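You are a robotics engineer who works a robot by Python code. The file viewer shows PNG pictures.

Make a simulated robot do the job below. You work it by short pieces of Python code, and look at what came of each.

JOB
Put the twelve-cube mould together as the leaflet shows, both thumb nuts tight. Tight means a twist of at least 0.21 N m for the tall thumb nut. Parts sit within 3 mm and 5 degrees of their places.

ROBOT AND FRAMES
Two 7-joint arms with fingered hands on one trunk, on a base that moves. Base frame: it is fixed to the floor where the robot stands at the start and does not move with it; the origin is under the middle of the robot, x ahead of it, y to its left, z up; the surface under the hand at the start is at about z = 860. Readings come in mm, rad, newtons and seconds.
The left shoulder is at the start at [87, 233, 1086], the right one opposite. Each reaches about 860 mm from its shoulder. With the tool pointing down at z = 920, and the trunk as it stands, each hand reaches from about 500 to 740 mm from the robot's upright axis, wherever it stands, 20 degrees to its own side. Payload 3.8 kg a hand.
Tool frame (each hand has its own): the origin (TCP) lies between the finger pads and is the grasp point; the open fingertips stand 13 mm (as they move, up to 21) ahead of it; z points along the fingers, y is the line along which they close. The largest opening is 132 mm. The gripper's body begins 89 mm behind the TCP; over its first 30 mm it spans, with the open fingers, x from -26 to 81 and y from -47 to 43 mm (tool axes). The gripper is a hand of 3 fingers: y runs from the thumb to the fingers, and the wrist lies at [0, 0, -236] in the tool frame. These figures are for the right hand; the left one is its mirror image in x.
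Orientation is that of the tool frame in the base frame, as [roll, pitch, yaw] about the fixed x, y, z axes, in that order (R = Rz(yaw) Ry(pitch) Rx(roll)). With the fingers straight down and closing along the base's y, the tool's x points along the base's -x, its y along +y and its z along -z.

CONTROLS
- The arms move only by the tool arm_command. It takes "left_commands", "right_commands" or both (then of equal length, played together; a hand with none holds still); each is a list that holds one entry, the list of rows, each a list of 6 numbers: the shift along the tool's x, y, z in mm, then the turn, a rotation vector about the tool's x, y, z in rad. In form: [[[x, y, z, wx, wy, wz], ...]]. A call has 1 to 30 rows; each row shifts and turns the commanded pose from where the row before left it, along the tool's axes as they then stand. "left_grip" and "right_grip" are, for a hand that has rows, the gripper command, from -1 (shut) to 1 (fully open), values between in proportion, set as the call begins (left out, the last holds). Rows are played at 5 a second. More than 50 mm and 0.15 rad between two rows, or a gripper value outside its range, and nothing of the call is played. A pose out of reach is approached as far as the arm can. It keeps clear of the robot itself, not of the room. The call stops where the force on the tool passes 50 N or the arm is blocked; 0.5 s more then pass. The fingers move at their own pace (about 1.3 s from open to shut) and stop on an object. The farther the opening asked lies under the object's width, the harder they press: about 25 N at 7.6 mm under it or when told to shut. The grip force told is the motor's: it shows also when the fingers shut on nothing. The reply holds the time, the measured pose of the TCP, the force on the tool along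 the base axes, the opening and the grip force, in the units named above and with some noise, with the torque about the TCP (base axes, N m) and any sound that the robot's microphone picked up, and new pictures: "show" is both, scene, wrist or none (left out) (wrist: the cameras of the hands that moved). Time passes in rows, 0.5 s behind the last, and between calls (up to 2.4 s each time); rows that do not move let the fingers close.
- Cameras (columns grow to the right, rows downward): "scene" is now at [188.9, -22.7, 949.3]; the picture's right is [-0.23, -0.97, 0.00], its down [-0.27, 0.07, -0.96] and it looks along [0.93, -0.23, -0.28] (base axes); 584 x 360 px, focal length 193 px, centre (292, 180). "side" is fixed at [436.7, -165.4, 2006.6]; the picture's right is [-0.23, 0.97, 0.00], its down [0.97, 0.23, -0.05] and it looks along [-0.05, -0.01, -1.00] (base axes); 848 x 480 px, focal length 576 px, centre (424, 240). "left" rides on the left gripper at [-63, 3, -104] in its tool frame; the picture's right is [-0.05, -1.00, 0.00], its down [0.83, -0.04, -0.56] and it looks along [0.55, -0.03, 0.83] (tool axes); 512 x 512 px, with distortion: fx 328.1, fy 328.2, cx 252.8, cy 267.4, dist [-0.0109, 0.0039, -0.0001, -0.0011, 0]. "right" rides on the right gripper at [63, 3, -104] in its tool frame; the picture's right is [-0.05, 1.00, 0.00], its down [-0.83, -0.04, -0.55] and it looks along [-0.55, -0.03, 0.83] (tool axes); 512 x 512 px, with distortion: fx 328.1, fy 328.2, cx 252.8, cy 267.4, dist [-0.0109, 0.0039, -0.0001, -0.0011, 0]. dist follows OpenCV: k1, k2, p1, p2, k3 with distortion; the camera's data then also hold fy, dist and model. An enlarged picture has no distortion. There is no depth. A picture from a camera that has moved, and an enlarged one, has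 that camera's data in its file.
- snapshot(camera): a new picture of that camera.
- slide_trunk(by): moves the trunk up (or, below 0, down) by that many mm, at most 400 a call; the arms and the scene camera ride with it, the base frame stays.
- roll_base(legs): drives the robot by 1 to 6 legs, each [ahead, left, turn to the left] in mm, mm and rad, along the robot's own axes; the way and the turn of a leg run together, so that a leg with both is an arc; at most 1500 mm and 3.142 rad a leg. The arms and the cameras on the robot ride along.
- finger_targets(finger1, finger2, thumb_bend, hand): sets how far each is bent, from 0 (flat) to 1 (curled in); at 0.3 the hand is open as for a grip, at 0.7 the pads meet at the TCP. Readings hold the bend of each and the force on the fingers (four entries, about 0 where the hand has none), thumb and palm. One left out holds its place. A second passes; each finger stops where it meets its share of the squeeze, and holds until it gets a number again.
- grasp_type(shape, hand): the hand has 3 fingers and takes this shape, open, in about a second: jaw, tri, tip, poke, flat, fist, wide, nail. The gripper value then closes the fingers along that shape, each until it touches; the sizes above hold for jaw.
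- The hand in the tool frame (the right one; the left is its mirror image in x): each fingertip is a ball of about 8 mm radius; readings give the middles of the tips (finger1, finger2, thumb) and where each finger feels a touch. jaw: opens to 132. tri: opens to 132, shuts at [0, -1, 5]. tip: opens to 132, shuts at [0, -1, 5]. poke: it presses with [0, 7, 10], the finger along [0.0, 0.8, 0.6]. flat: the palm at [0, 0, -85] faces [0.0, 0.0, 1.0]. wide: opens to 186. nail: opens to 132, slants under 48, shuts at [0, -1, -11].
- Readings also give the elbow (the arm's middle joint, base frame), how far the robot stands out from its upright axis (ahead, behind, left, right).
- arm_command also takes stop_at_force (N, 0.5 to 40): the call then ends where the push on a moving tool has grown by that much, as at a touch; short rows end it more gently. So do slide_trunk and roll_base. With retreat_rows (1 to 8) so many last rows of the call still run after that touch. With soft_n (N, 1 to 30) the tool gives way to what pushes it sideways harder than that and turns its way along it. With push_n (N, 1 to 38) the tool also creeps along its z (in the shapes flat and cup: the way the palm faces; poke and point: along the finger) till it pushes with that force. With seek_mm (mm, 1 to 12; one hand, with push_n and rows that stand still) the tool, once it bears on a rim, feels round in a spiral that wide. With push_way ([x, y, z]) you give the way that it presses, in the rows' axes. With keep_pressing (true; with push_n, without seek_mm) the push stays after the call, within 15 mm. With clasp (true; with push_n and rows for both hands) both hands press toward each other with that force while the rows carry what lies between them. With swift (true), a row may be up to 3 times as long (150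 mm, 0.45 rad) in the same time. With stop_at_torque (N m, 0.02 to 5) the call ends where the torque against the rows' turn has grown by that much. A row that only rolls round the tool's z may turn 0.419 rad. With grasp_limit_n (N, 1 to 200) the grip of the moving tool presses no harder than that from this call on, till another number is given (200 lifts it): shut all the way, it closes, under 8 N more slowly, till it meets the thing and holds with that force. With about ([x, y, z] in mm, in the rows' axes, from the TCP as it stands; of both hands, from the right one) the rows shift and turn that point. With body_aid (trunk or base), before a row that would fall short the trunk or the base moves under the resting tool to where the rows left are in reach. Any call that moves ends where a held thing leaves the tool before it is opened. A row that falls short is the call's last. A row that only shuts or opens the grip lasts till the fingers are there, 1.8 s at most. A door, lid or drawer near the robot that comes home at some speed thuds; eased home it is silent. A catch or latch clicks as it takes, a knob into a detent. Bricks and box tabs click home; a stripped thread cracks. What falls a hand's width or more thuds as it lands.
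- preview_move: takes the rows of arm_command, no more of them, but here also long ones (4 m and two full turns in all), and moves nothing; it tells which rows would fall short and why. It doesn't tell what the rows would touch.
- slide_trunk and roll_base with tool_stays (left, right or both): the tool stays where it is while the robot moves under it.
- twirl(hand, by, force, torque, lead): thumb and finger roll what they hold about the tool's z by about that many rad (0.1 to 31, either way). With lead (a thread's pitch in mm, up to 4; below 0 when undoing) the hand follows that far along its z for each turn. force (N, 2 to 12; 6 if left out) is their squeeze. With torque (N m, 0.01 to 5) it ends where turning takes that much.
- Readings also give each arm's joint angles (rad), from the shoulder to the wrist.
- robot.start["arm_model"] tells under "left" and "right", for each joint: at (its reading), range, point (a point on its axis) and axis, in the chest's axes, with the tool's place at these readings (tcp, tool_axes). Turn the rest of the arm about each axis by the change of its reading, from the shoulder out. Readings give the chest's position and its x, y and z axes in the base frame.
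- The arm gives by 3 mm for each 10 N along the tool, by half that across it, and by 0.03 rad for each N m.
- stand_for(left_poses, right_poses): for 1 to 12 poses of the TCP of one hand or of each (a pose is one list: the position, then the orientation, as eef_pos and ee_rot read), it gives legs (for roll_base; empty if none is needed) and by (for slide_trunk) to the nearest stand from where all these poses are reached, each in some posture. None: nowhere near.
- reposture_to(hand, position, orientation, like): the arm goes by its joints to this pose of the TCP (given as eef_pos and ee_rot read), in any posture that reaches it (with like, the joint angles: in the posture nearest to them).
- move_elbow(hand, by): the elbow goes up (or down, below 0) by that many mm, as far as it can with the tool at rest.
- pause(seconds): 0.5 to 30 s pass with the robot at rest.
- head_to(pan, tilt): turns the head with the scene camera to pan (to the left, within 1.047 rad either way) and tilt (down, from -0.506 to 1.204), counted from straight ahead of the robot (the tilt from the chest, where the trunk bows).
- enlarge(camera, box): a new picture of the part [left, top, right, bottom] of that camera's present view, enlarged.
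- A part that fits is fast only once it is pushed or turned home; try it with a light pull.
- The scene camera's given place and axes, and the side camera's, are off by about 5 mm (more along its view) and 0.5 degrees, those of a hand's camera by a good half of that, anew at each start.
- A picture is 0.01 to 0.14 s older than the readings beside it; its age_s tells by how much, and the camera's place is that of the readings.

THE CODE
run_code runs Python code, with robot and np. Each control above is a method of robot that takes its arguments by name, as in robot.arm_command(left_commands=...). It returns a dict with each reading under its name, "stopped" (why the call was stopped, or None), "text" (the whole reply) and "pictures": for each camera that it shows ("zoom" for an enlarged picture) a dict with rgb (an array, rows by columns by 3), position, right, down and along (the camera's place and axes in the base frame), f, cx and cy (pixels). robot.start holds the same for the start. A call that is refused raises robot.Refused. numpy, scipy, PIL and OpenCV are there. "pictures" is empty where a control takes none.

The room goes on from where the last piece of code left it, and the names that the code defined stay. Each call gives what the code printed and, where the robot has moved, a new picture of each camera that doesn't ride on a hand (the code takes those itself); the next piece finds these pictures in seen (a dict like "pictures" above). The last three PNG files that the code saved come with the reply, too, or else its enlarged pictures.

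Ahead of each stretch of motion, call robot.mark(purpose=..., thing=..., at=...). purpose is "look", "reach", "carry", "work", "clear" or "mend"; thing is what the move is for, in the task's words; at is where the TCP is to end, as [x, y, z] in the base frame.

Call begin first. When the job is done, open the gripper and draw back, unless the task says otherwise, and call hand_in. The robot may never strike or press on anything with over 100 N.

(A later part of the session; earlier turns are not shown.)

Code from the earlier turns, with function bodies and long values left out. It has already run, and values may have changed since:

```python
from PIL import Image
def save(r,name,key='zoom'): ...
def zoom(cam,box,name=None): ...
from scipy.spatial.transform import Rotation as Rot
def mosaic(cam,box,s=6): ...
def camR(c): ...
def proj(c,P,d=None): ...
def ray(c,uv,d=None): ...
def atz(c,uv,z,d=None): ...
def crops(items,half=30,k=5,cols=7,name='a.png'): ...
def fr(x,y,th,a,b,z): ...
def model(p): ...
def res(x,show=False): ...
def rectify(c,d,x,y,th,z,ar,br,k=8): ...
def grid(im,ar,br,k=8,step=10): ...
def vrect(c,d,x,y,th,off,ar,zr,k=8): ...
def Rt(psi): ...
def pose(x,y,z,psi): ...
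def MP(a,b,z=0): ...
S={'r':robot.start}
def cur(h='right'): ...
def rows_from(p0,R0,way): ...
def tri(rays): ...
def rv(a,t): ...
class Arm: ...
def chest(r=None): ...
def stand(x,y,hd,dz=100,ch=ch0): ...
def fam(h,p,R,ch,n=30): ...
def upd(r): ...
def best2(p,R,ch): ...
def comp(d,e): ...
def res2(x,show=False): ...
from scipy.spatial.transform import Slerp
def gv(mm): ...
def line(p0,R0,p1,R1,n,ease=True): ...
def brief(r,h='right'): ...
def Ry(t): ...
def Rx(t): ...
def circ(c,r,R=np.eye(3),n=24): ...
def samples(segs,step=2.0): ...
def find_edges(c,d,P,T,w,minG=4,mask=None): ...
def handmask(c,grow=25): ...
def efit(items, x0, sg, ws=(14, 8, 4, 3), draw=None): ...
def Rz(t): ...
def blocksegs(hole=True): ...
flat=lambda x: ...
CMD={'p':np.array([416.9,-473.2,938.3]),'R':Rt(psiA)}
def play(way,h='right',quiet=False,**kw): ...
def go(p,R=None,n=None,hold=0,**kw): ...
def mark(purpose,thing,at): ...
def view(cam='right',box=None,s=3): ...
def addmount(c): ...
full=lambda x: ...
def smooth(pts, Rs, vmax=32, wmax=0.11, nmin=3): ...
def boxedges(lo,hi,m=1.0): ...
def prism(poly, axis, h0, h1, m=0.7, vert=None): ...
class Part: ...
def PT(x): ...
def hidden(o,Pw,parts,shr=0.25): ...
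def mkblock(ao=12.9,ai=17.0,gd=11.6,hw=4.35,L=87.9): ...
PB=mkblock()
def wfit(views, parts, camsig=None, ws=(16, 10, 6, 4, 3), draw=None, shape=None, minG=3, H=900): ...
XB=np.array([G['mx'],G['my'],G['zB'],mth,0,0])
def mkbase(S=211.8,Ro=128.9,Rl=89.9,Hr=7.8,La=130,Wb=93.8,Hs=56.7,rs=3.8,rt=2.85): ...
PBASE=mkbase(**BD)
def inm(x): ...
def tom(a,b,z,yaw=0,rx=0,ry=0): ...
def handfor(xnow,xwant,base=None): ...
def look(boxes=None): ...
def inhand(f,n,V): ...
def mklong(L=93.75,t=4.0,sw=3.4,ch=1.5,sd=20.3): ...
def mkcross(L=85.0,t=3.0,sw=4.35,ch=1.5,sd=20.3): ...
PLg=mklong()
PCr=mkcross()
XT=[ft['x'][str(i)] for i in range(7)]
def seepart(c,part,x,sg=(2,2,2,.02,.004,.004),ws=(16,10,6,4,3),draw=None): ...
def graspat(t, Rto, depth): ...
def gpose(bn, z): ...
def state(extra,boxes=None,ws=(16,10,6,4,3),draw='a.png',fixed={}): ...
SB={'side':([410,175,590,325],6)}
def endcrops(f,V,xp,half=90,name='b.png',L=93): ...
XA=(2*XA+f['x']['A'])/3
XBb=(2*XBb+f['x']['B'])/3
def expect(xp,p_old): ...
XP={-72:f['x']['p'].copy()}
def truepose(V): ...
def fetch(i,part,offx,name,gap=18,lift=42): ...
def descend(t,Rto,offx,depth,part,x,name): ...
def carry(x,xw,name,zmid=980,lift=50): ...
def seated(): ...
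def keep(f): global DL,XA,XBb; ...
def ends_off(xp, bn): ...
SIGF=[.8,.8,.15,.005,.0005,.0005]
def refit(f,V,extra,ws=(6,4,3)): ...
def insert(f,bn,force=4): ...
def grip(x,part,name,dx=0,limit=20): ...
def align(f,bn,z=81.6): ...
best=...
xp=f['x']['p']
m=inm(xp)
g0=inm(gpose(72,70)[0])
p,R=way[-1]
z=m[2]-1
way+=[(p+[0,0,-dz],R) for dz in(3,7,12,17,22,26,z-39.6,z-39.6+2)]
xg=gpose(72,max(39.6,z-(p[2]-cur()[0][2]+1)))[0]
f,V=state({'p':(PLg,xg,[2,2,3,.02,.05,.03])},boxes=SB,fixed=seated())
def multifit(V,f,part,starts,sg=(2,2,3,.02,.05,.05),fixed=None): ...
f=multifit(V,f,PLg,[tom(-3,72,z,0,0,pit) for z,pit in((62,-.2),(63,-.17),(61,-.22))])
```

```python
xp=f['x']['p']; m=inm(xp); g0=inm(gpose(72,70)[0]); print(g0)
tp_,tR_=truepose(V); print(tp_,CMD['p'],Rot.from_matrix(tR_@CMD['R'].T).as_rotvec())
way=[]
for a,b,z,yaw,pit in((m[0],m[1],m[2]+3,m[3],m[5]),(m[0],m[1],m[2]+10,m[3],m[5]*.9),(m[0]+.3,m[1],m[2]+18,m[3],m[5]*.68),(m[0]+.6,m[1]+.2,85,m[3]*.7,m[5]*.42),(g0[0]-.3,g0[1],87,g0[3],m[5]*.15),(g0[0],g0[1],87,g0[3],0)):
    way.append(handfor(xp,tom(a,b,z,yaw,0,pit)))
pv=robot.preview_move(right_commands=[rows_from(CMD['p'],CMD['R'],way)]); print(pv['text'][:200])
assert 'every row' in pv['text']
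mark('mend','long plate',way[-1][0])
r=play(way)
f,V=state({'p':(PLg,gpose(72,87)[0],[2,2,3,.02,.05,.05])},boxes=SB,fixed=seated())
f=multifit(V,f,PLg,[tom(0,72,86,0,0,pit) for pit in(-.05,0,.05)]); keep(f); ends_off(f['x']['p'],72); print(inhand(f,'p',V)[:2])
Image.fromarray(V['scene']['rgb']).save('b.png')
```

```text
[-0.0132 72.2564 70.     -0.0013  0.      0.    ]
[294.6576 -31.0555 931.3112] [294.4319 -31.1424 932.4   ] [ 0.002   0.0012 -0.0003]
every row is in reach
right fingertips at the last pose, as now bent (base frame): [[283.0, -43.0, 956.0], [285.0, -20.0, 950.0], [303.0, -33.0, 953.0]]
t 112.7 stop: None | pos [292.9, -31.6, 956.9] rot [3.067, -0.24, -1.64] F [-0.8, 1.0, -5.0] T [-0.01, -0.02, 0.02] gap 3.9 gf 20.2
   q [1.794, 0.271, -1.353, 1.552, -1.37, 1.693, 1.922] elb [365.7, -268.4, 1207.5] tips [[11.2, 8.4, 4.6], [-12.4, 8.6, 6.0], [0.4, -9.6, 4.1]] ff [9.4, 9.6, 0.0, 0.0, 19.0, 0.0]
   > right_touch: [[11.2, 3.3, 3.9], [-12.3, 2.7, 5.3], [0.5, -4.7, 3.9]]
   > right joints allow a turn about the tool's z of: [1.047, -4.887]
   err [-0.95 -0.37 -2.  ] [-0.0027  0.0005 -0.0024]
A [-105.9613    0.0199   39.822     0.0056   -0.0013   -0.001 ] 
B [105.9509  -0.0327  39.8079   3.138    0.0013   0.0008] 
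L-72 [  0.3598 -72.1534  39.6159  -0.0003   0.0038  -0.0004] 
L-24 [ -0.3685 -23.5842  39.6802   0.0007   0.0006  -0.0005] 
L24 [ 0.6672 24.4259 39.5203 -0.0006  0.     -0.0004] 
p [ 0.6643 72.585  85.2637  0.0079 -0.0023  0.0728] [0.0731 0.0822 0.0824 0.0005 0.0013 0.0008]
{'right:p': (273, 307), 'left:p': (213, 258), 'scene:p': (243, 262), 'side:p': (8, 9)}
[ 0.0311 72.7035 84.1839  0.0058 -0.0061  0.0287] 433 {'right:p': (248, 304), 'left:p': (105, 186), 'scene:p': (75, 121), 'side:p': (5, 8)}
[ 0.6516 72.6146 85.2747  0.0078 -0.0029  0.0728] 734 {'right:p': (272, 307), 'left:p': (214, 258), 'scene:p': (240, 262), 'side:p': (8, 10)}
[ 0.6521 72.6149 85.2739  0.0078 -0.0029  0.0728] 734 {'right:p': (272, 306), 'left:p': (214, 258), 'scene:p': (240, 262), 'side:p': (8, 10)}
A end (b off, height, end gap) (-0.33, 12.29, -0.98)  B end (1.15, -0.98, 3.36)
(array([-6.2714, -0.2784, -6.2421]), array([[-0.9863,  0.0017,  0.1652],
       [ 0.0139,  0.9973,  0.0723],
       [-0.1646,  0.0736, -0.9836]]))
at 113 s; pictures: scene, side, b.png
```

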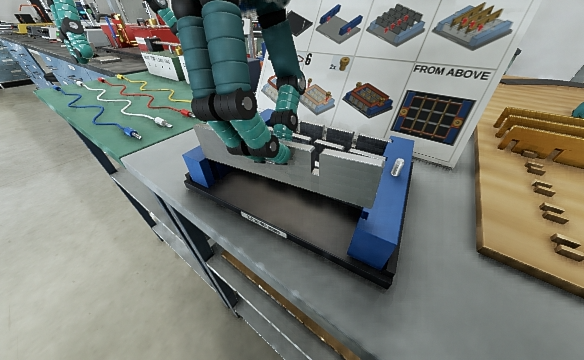

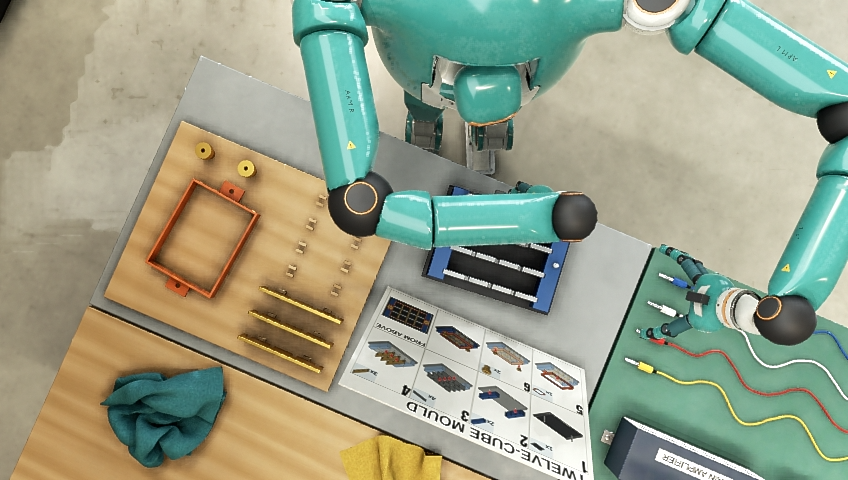

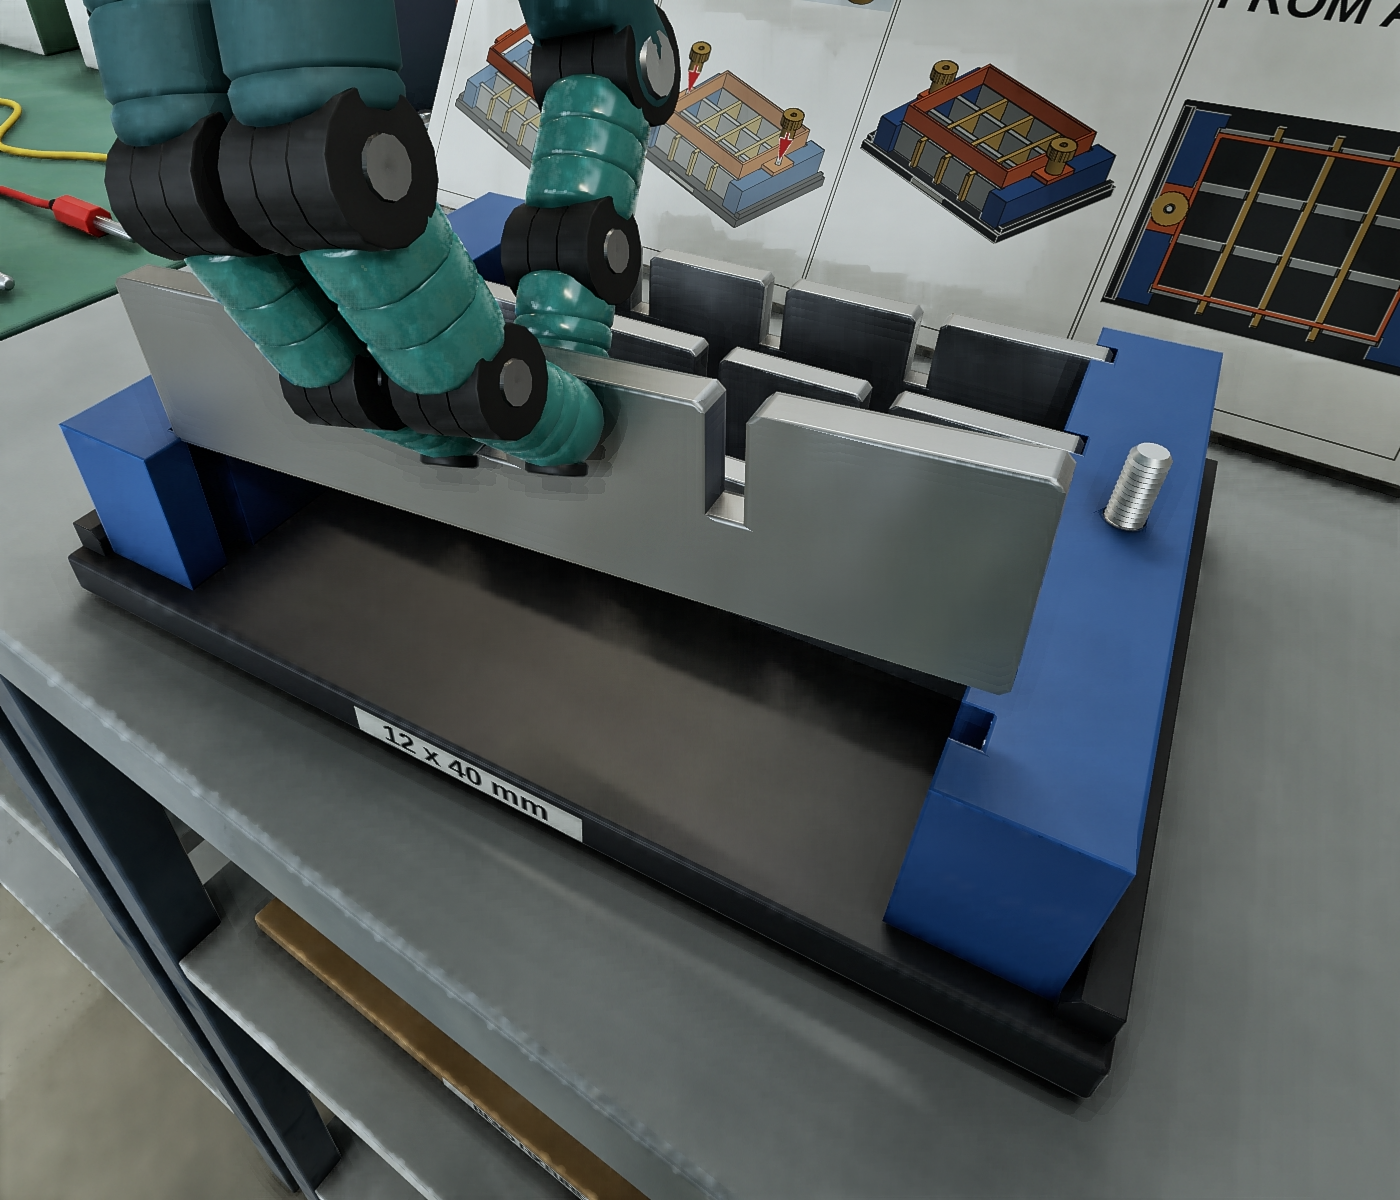

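```python
xw=gpose(72,83.5)[0]; p,R=handfor(f['x']['p'],xw)
xm=f['x']['p'].copy(); xm[5]*=0.5; pm=handfor(f['x']['p'],xm)
mark('mend','long plate',p)
r=play([pm,(p,R)])
f,V=state({'p':(PLg,xw,[2,2,3,.02,.05,.05])},boxes=SB,fixed=seated(),ws=(24,16,10,6,4,3)); keep(f); ends_off(f['x']['p'],72); print(inhand(f,'p',V)[:2])
endcrops(f,V,f['x']['p'],half=70)
```

```text
t 113.4 stop: None | pos [294.1, -32.0, 954.7] rot [3.062, -0.17, -1.65] F [-1.2, -0.9, -4.1] T [-0.01, -0.03, -0.04] gap 3.9 gf 19.5
   q [1.772, 0.319, -1.339, 1.62, -1.401, 1.637, 1.943] elb [370.0, -283.9, 1203.8] tips [[11.2, 8.4, 4.6], [-12.4, 8.6, 6.0], [0.4, -9.6, 4.1]] ff [9.5, 9.7, 0.1, 0.1, 19.1, 0.0]
   > right_touch: [[11.2, 2.6, 4.3], [-12.7, 3.8, 5.0], [0.6, -4.5, 3.6]]
   > right joints allow a turn about the tool's z of: [1.047, -4.887]
   err [-0.21 -0.24 -1.92] [-0.0053  0.0029 -0.0051]
A [-105.9425   -0.0047   39.8752    0.0057   -0.0012   -0.0011] 
B [105.9809  -0.0519  39.8664   3.1377   0.0012   0.0008] 
L-72 [  0.3802 -72.1992  39.621   -0.0001   0.0043  -0.0003] 
L-24 [ -0.336  -23.6193  39.6939   0.0009   0.0004  -0.0005] 
L24 [ 0.6342 24.396  39.5225 -0.0004  0.0005 -0.0004] 
p [-0.268  71.3008 83.4127 -0.0009  0.002   0.0022] [0.0732 0.0805 0.0795 0.0005 0.0013 0.0008]
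{'right:p': (273, 306), 'left:p': (220, 240), 'scene:p': (256, 263), 'side:p': (0, 1)}
A end (b off, height, end gap) (-0.62, 3.81, 0.65)  B end (-0.71, 3.45, 1.26)
(array([-6.2983, -0.3252, -6.1611]), array([[-0.9861,  0.0013,  0.1664],
       [ 0.0135,  0.9973,  0.072 ],
       [-0.1659,  0.0732, -0.9834]]))
at 113 s; pictures: scene, side, b.png
```

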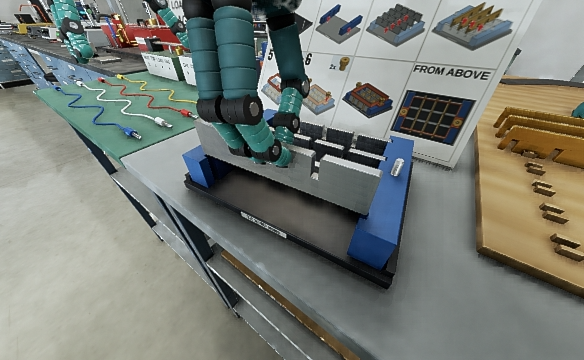

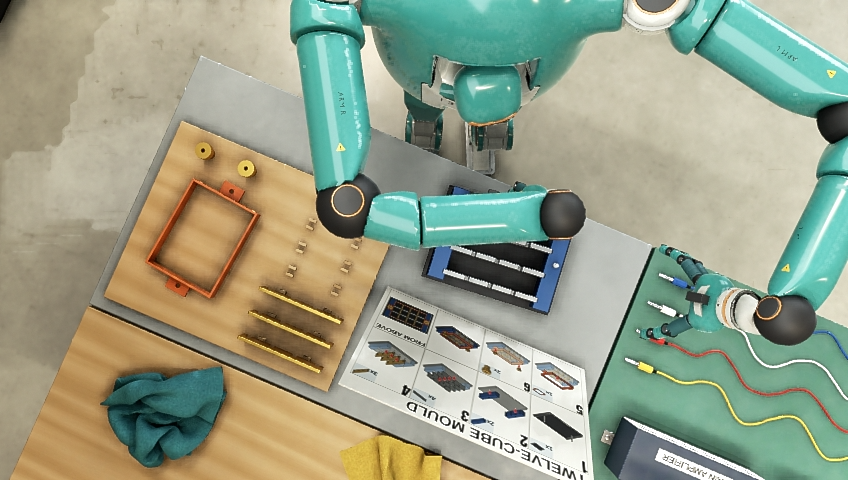

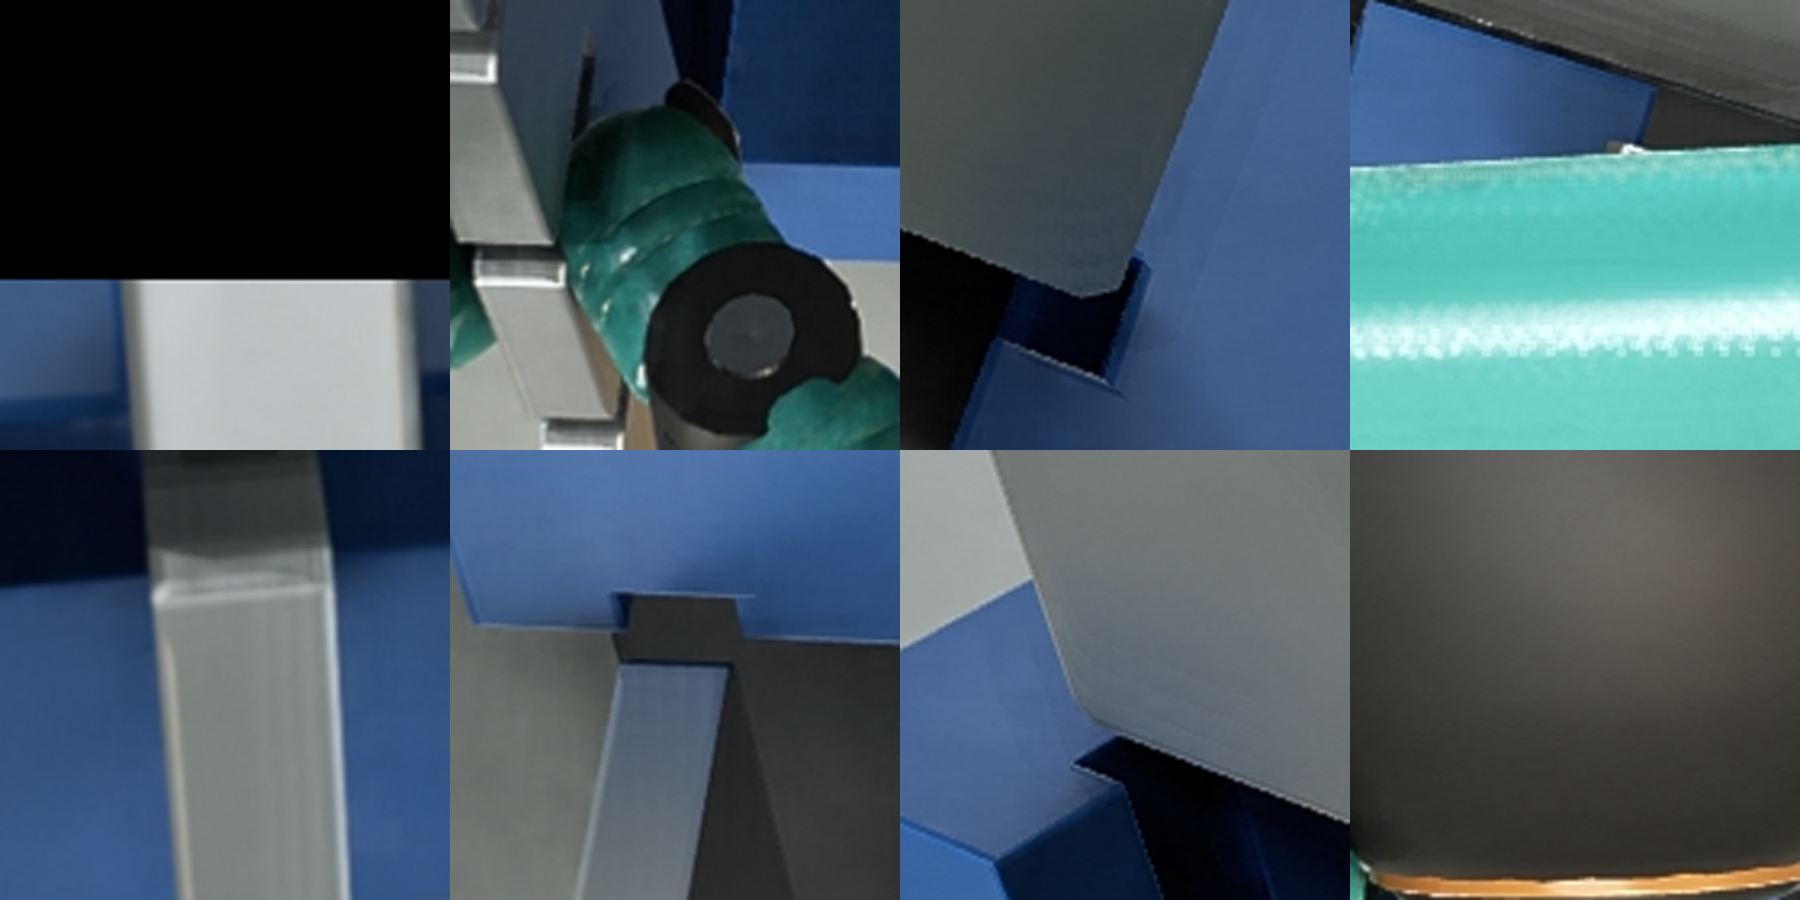

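```python
xw=gpose(72,82)[0]; p,R=handfor(f['x']['p'],xw)
mark('mend','long plate',p+[0,0,-5.5])
r=play([(p+[0,0,-dz],R) for dz in(0,1,2,3,4.2,5.5)],stop_at_force=4)
xg=gpose(72,76.8)[0]
f,V=state({'p':(PLg,xg,[2,2,3,.02,.05,.05])},boxes=SB,fixed=seated(),ws=(24,16,10,6,4,3)); keep(f); ends_off(f['x']['p'],72)
endcrops(f,V,f['x']['p'],half=70)
```

```text
t 115.0 stop: None | pos [293.0, -30.6, 947.5] rot [3.062, -0.17, -1.65] F [0.6, 0.0, -4.5] T [-0.05, -0.03, -0.03] gap 3.9 gf 20.5
   q [1.761, 0.314, -1.347, 1.621, -1.412, 1.628, 1.944] elb [373.3, -285.8, 1201.7] tips [[11.2, 8.4, 4.6], [-12.4, 8.6, 6.0], [0.4, -9.6, 4.1]] ff [9.6, 9.6, 0.0, 0.0, 19.1, 0.1]
   > right_touch: [[11.8, 3.4, 4.1], [-11.7, 3.2, 5.3], [-0.8, -4.7, 3.4]]
   > right joints allow a turn about the tool's z of: [1.047, -4.887]
   err [-0.62  0.88 -2.19] [-0.0073  0.0051 -0.0056]
A [-105.9216    0.0281   39.8933    0.006    -0.0011   -0.0012] 
B [105.9722  -0.0028  39.8741   3.1378   0.0012   0.0008] 
L-72 [  0.4141 -72.1699  39.6226   0.0001   0.0044  -0.0002] 
L-24 [ -0.3109 -23.6088  39.6924   0.0009   0.001   -0.0005] 
L24 [ 0.6327 24.3909 39.5433 -0.0003  0.001  -0.0004] 
p [-0.0601 72.3084 76.5769 -0.0021  0.0014  0.005 ] [0.0742 0.0778 0.0809 0.0005 0.0013 0.0009]
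{'right:p': (284, 306), 'left:p': (211, 238), 'scene:p': (247, 264), 'side:p': (0, 1)}
A end (b off, height, end gap) (0.44, -2.79, 0.74)  B end (0.13, -3.66, 1.16)
at 115 s; pictures: scene, side, b.png
```

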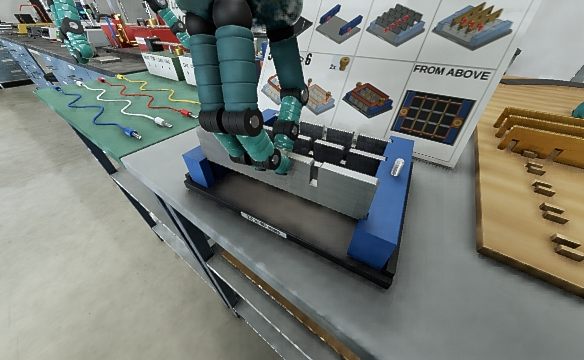

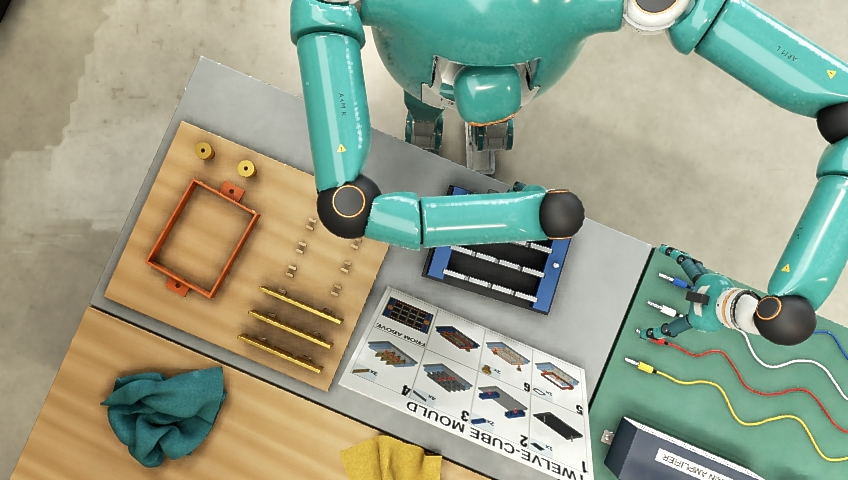

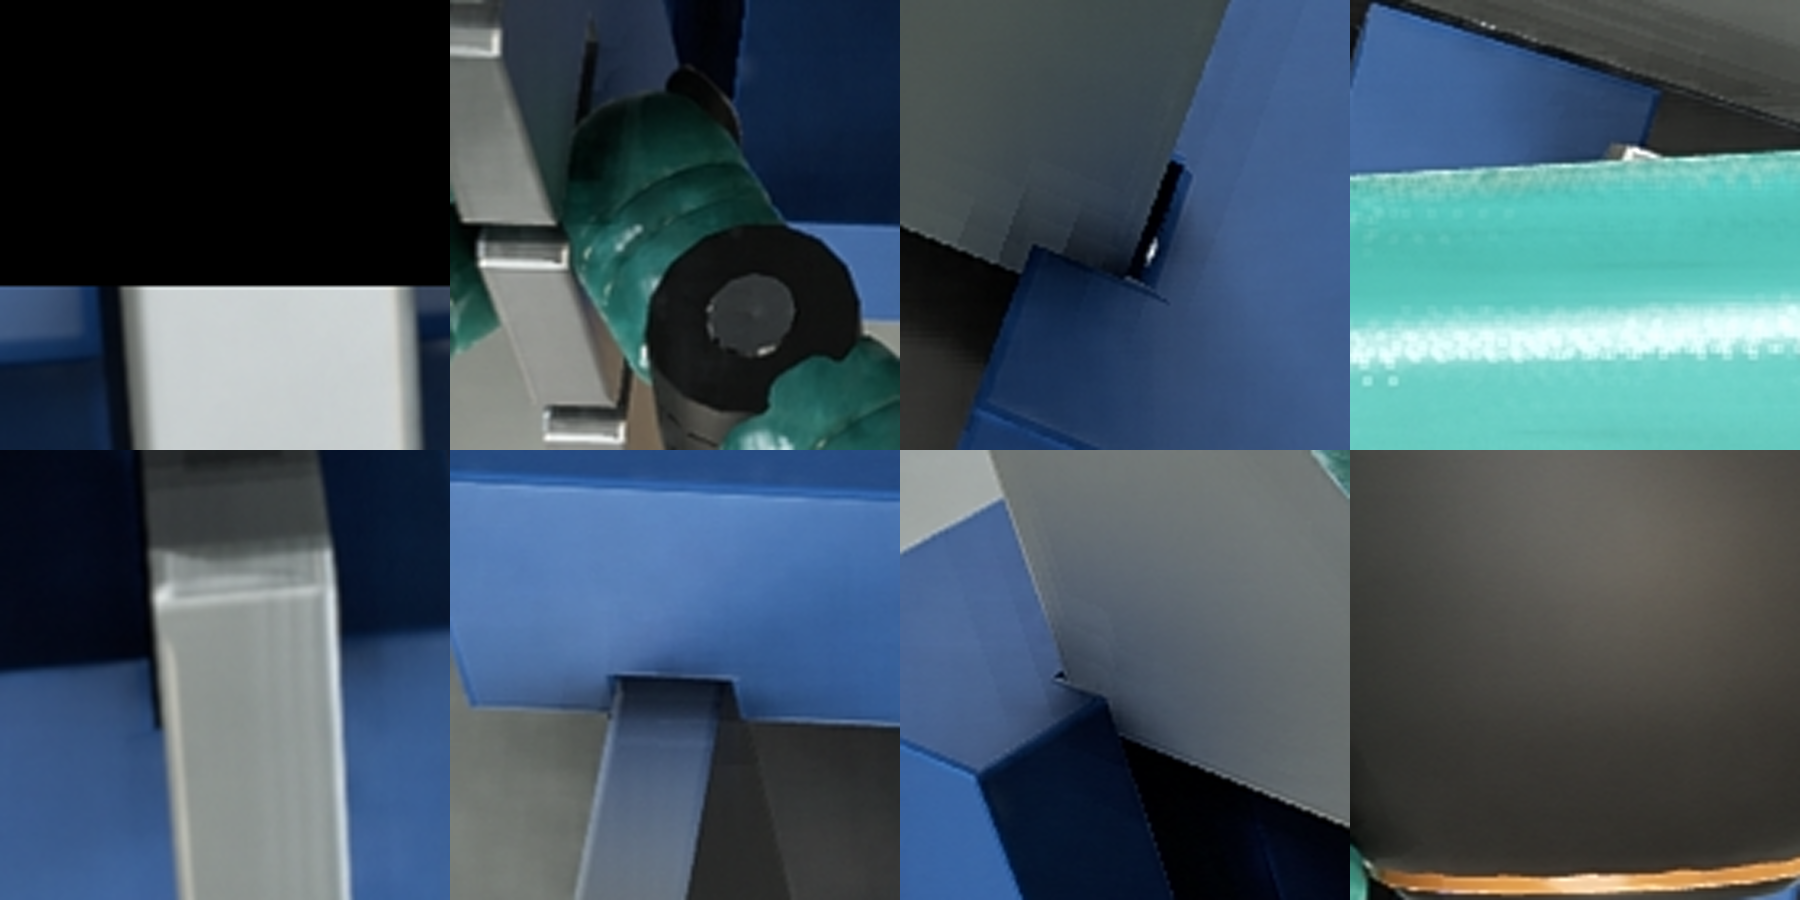

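```python
p=CMD['p']+Rz(XB[3])@[0.2,-.15,0]; R=CMD['R']
mark('carry','long plate',p+[0,0,-37])
r=play([(p+[0,0,-dz],R) for dz in(2,5,10,15,20,25,29,33,36,38,39.5)],stop_at_force=5)
CMD['p']=np.r_[p[:2],CMD['p'][2]]; CMD['R']=R
xg=gpose(72,39.6)[0]
f,V=state({'p':(PLg,xg,[2,2,3,.02,.05,.05])},boxes=SB,fixed=seated(),ws=(24,16,10,6,4,3)); keep(f); ends_off(f['x']['p'],72)
Image.fromarray(V['scene']['rgb']).save('b.png')
```

```text
t 118.1 stop: stopped in row 11 (right hand): the force on the tool changed by as much as was asked; the commanded pose now lies on the row's line, as far along as the tool got | pos [293.6, -30.8, 911.6] rot [3.062, -0.17, -1.65] F [-0.5, 0.1, -1.8] T [0.01, -0.02, 0.01] gap 3.9 gf 19.9
   q [1.71, 0.291, -1.4, 1.609, -1.47, 1.58, 1.937] elb [369.1, -285.9, 1182.3] tips [[11.2, 8.4, 4.6], [-12.4, 8.6, 6.0], [0.4, -9.6, 4.1]] ff [9.6, 9.8, 0.0, 0.1, 19.4, 0.0]
   > right_touch: [[12.2, 3.2, 3.3], [-12.5, 3.3, 4.7], [-0.2, -5.2, 3.5]]
   > right joints allow a turn about the tool's z of: [1.047, -4.887]
   > stopped in row 11 (right hand): the force on the tool changed by as much as was asked; the commanded pose now lies on the row's line, as far along as the tool got
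   err [0. 0. 0.] [0. 0. 0.]
A [-105.9112    0.0976   39.8648    0.0058   -0.0012   -0.0013] 
B [105.9543   0.1032  39.8636   3.138    0.0012   0.0008] 
L-72 [  0.4111 -72.1049  39.6146   0.0001   0.0039  -0.0001] 
L-24 [ -0.2814 -23.5587  39.6818   0.0009   0.0017  -0.0006] 
L24 [ 0.6717 24.4582 39.5908 -0.0005 -0.0014 -0.0001] 
p [-0.3477 72.2406 39.4445 -0.001  -0.0084 -0.    ] [0.0636 0.0784 0.0955 0.0006 0.0032 0.0012]
{'right:p': (201, 227), 'left:p': (138, 147), 'scene:p': (89, 124), 'side:p': (3, 3)}
A end (b off, height, end gap) (-0.14, -40.36, 0.58)  B end (-0.3, -40.32, 1.24)
at 118 s; pictures: scene, side, b.png
```

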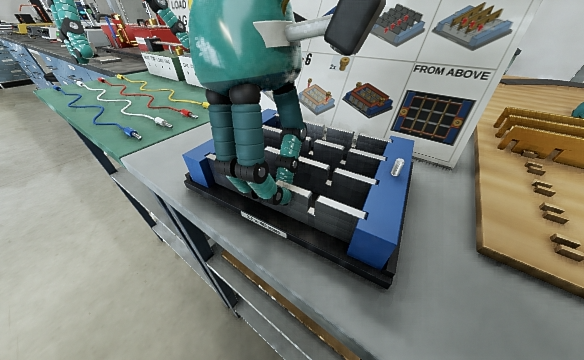

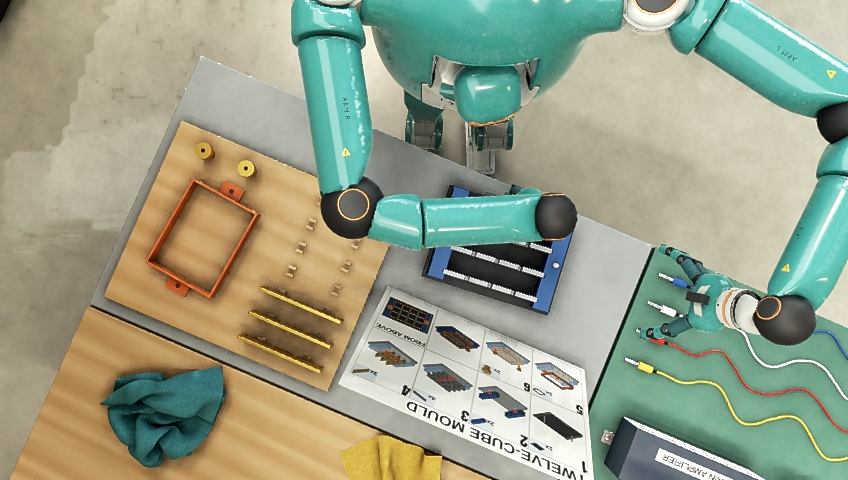

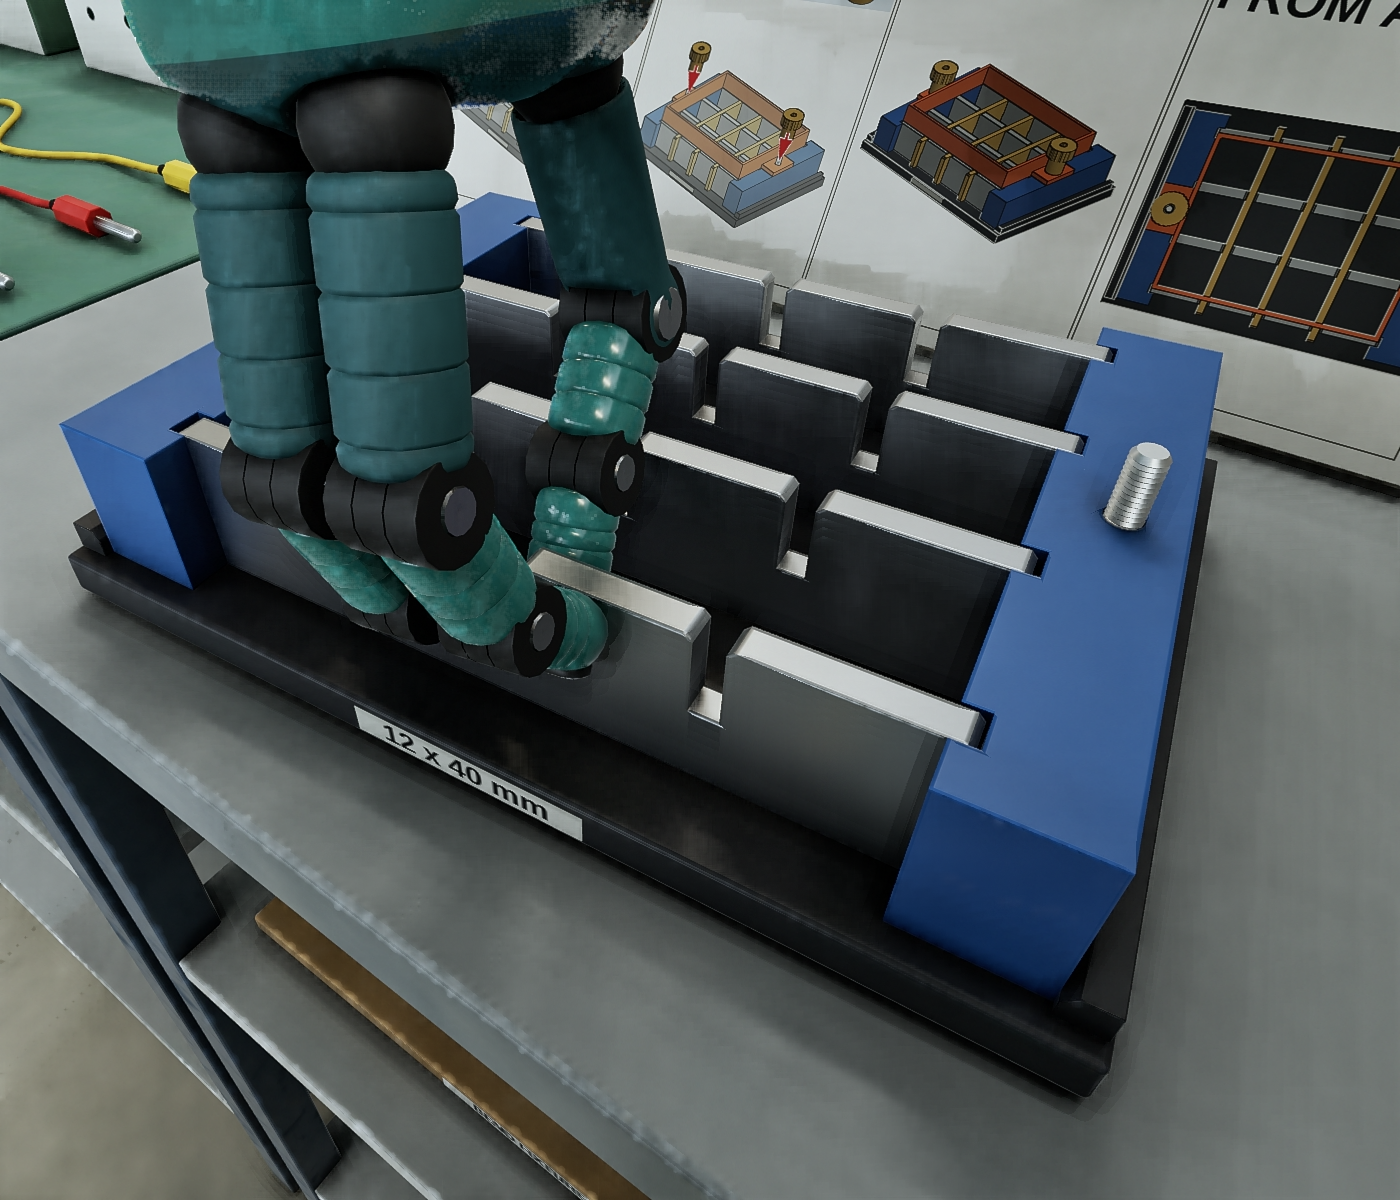

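```python
XP[72]=f['x']['p'].copy()
def fetch(i,part,offx,name,gap=16,lift=42):
    R1=Rt(XT[i][3]+np.pi/2); p1=np.r_[XT[i][:2],930]+R1@[offx,0,0]; p0=CMD['p'].copy()
    Rm=Slerp([0,1],Rot.from_matrix([CMD['R'],R1]))
    pts=[p0,p0+[0,0,lift],[405,-225,972],[p1[0]*.4+.6*430,-338,968],p1+[-14,6,22],p1]
    way=smooth(pts,[CMD['R'],CMD['R'],Rm(.5).as_matrix(),Rm(.8).as_matrix(),R1,R1],vmax=42,wmax=.128)
    pv=robot.preview_move(right_commands=[rows_from(CMD['p'],CMD['R'],way)]); print(len(way),pv['text'][:300])
    assert 'every row' in pv['text']
    mark('reach',name,p1)
    r=play(way,right_grip=gv(gap))
    c=view('right',[130,0,380,450]); addmount(c)
    return seepart(c,part,XT[i],sg=(2,2,.7,.02,.004,.004),draw='a.png')
mark('clear','long plate',CMD['p'])
r=go(CMD['p'],n=1,right_grip=gv(17))
assert max(r['right_finger forces'])<1
x,t,R,pt,Rto=fetch(4,PCr,0,'cross plate',gap=17)
x,t,R,pt,Rto=descend(t,Rto,0.6,8,PCr,x,'cross plate')
```

```text
t 119.2 stop: None | pos [293.5, -30.9, 911.5] rot [3.062, -0.17, -1.65] F [-0.3, -0.6, -0.4] T [0.0, -0.02, 0.02] gap 16.2 gf 0.1
   q [1.709, 0.291, -1.4, 1.609, -1.47, 1.578, 1.936] elb [369.1, -285.9, 1182.3] tips [[12.2, 16.2, 4.8], [-12.2, 15.8, 5.9], [-0.6, -17.0, 4.3]] ff [0.1, 0.0, 0.0, 0.0, 0.0, 0.0]
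   > left_mean force: [0.03, -0.07, -0.15]
   > right_mean force: [-0.13, 0.2, 0.07]
   > right joints allow a turn about the tool's z of: [1.047, -4.887]
   err [-0.28  0.39 -0.1 ] [-0.0073  0.0051 -0.0056]
16 every row is in reach
right fingertips at the last pose, as now bent (base frame): [[536.0, -388.0, 925.0], [540.0, -365.0, 924.0], [571.0, -382.0, 926.0]]
t 123.0 stop: None | pos [554.1, -379.6, 929.7] rot [3.137, -0.006, -1.744] F [0.1, 0.2, 0.3] T [0.0, -0.01, 0.02] gap 16.2 gf 0.1
   q [1.431, 1.197, -1.285, 1.513, -1.511, 1.452, 0.993] elb [331.3, -575.3, 1201.1] tips [[12.2, 16.2, 4.8], [-12.2, 15.8, 5.9], [-0.6, -17.0, 4.3]] ff [0.0, 0.0, 0.0, 0.1, 0.1, 0.1]
   > right joints allow a turn about the tool's z of: [1.92, -4.014]
   err [-1.39 -0.71 -0.3 ] [-0.0051  0.0056 -0.0004]
part [ 555.4628 -379.0782  912.206     1.3977   -0.0089   -0.0003] {'right:p': (283, 321)} in tool [-1.19 -1.66 16.68] tool [ 553.68 -379.89  928.9 ]
t 124.2 stop: None | pos [554.8, -380.3, 909.2] rot [3.137, -0.006, -1.744] F [0.3, 0.2, 0.1] T [0.0, 0.0, 0.03] gap 16.2 gf 0.0
   q [1.401, 1.178, -1.293, 1.499, -1.534, 1.417, 0.99] elb [333.7, -573.0, 1190.4] tips [[12.2, 16.2, 4.8], [-12.2, 15.8, 5.9], [-0.6, -17.0, 4.3]] ff [0.1, 0.0, 0.1, 0.0, 0.1, 0.0]
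   > right joints allow a turn about the tool's z of: [1.92, -3.84]
   err [-2.36 -1.62 -0.11] [-0.0051  0.0056 -0.0004]
part [ 556.4657 -378.36    912.1156    1.398     0.0011   -0.0013] {'right:p': (292, 320)} in tool [-2.02 -0.4  -2.6 ] tool [ 555.71 -380.3   909.53]
at 124 s; pictures: scene, side, a.png
```

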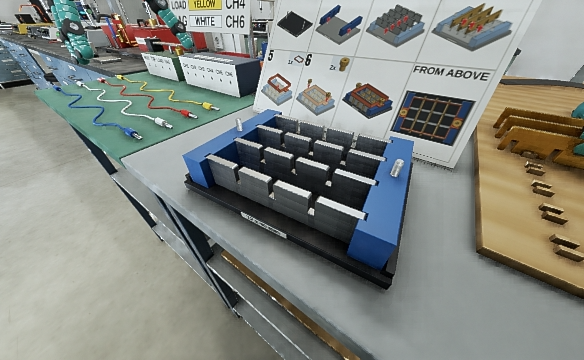

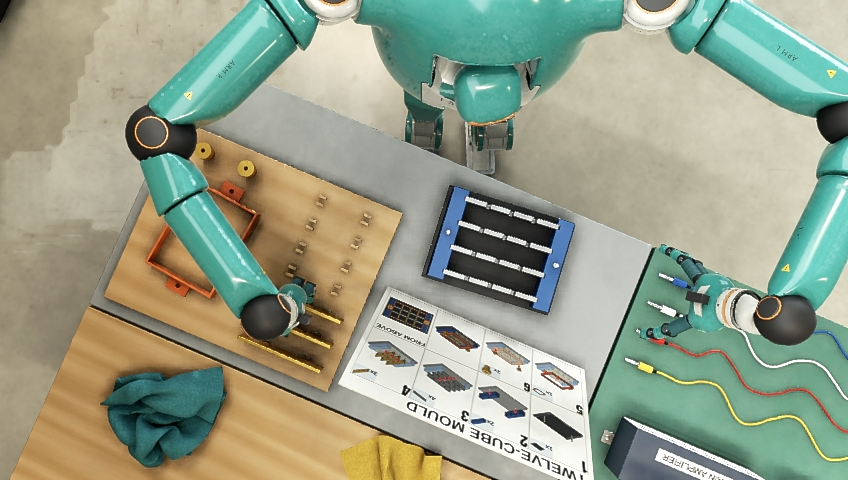

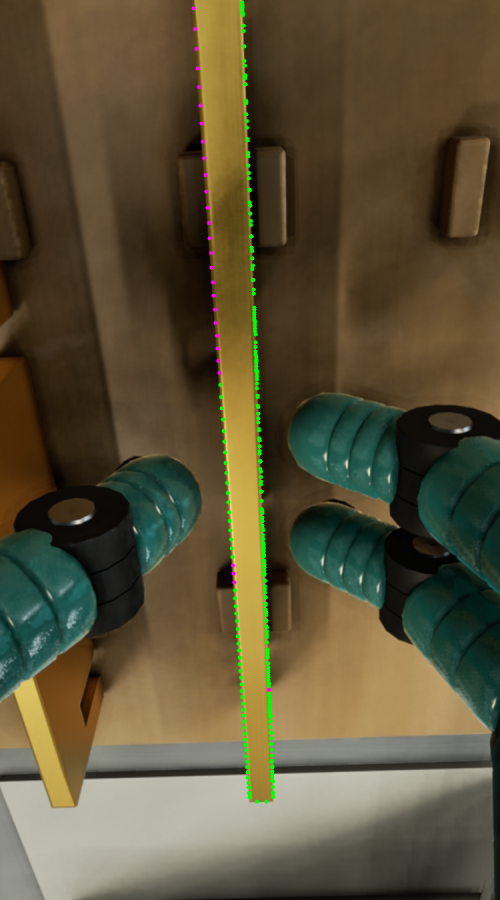

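```python
x=grip(x,PCr,'cross plate',-0.8)
tch=np.array(S['r']['right_touch']); assert len(tch)==3,tch
def cpose(an,z):
    pts=np.array([PT(XP[b])[0]+PT(XP[b])[1]@[an,0,0] for b in sorted(XP)]); m=np.array([inm(np.r_[q,0,0,0]) for q in pts])
    return tom((m[:,0].max()+m[:,0].min())/2,m[:,1].mean(),z,np.pi/2+0.0)
x[:3]=[XT[4][0]+.3,XT[4][1],913.2]; x[4]=-0.04; x[5]=0
xw=cpose(46,86)
def carryC(x,xw,name):
    p,R=handfor(x,xw); p0=CMD['p'].copy(); Rm=Slerp([0,1],Rot.from_matrix([CMD['R'],R]))
    pts=[p0,p0+[0,0,48],[p0[0]*.45+.55*420,p0[1]+15,976],[395,-225,982],p+[2,-35,14],p]
    way=smooth(pts,[CMD['R'],CMD['R'],Rm(.25).as_matrix(),Rm(.62).as_matrix(),R,R],vmax=38,wmax=.12)
    pv=robot.preview_move(right_commands=[rows_from(CMD['p'],CMD['R'],way)]); print(len(way),pv['text'][:300])
    assert 'every row' in pv['text']
    mark('carry',name,p)
    return play(way)
r=carryC(x,xw,'cross plate')
f,V=state({'p':(PCr,xw,[2,2,2,.02,.05,.03])},boxes=SB,fixed=seated(),ws=(24,16,10,6,4,3)); keep(f); print(inm(xw)); print(inhand(f,'p',V)[:2])
Image.fromarray(V['scene']['rgb']).save('b.png')
```

```text
t 125.3 stop: None | pos [556.7, -378.7, 908.6] rot [3.137, -0.006, -1.744] F [-0.1, 1.0, 0.2] T [0.01, 0.02, 0.02] gap 2.2 gf 19.7
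   q [1.403, 1.175, -1.293, 1.497, -1.534, 1.417, 0.991] elb [336.3, -575.8, 1191.6] tips [[12.0, 9.4, 5.1], [-12.6, 8.1, 4.8], [-0.3, -9.9, 4.4]] ff [4.6, 5.7, 0.1, 0.1, 10.0, 0.0]
   > right_touch: [[11.3, 2.9, 5.7], [-11.3, 2.1, 4.6], [-0.3, -1.8, 4.1]]
   > right joints allow a turn about the tool's z of: [1.92, -4.014]
   err [-0.59 -0.81 -0.71] [-0.0051  0.0056 -0.0004]
part [ 556.6634 -377.6574  910.6469    1.3974    0.0027   -0.0042] {'right:p': (229, 257)} in tool [-0.91 -0.38 -2.36] tool [ 556.12 -378.5   908.29]
17 every row is in reach
right fingertips at the last pose, as now bent (base frame): [[379.0, 7.0, 953.0], [355.0, 9.0, 953.0], [368.0, 26.0, 953.0]]
t 129.2 stop: None | pos [368.3, 17.5, 958.4] rot [3.1, -0.001, -0.075] F [0.0, -1.3, -2.9] T [-0.03, -0.03, 0.02] gap 1.8 gf 20.2
   q [1.766, 0.269, -1.302, 1.375, -1.539, 1.59, 0.168] elb [364.2, -271.5, 1197.4] tips [[12.0, 9.4, 5.1], [-11.6, 8.7, 4.5], [-0.3, -9.9, 4.4]] ff [8.3, 8.9, 0.0, 0.1, 17.2, 0.0]
   > right_touch: [[12.0, 3.3, 3.9], [-11.3, 3.2, 5.6], [-0.5, -2.5, 4.8]]
   > right joints allow a turn about the tool's z of: [2.793, -3.142]
   err [ 0.39  0.57 -0.35] [-0.0017 -0.0009  0.0014]
A [-105.9338    0.2915   39.9039    0.0054   -0.0012   -0.0014] 
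B [105.9982   0.1581  39.9088   3.1367   0.001    0.0008] 
L-72 [  0.3764 -72.0157  39.6393  -0.0005   0.0042  -0.0006] 
L-24 [ -0.2628 -23.4801  39.6801   0.0007   0.0017  -0.0006] 
L24 [ 0.7538 24.5257 39.5591 -0.0003 -0.0022  0.0002] 
L72 [-0.3456 72.4856 39.4479 -0.0004 -0.0031  0.0001] 
p [46.7764  1.1534 85.0994  1.5585 -0.0085 -0.0074] [0.0712 0.0678 0.0638 0.0005 0.0013 0.0009]
{'right:p': (232, 260), 'left:p': (287, 348), 'scene:p': (240, 274), 'side:p': (164, 184)}
[46.162   0.2535 86.      1.5708  0.      0.    ]
(array([ 0.5763,  0.0147, -4.2089]), array([[-0.9999, -0.0117,  0.0071],
       [-0.0113,  0.9986,  0.052 ],
       [-0.0077,  0.0519, -0.9986]]))
at 129 s; pictures: scene, side, b.png
```

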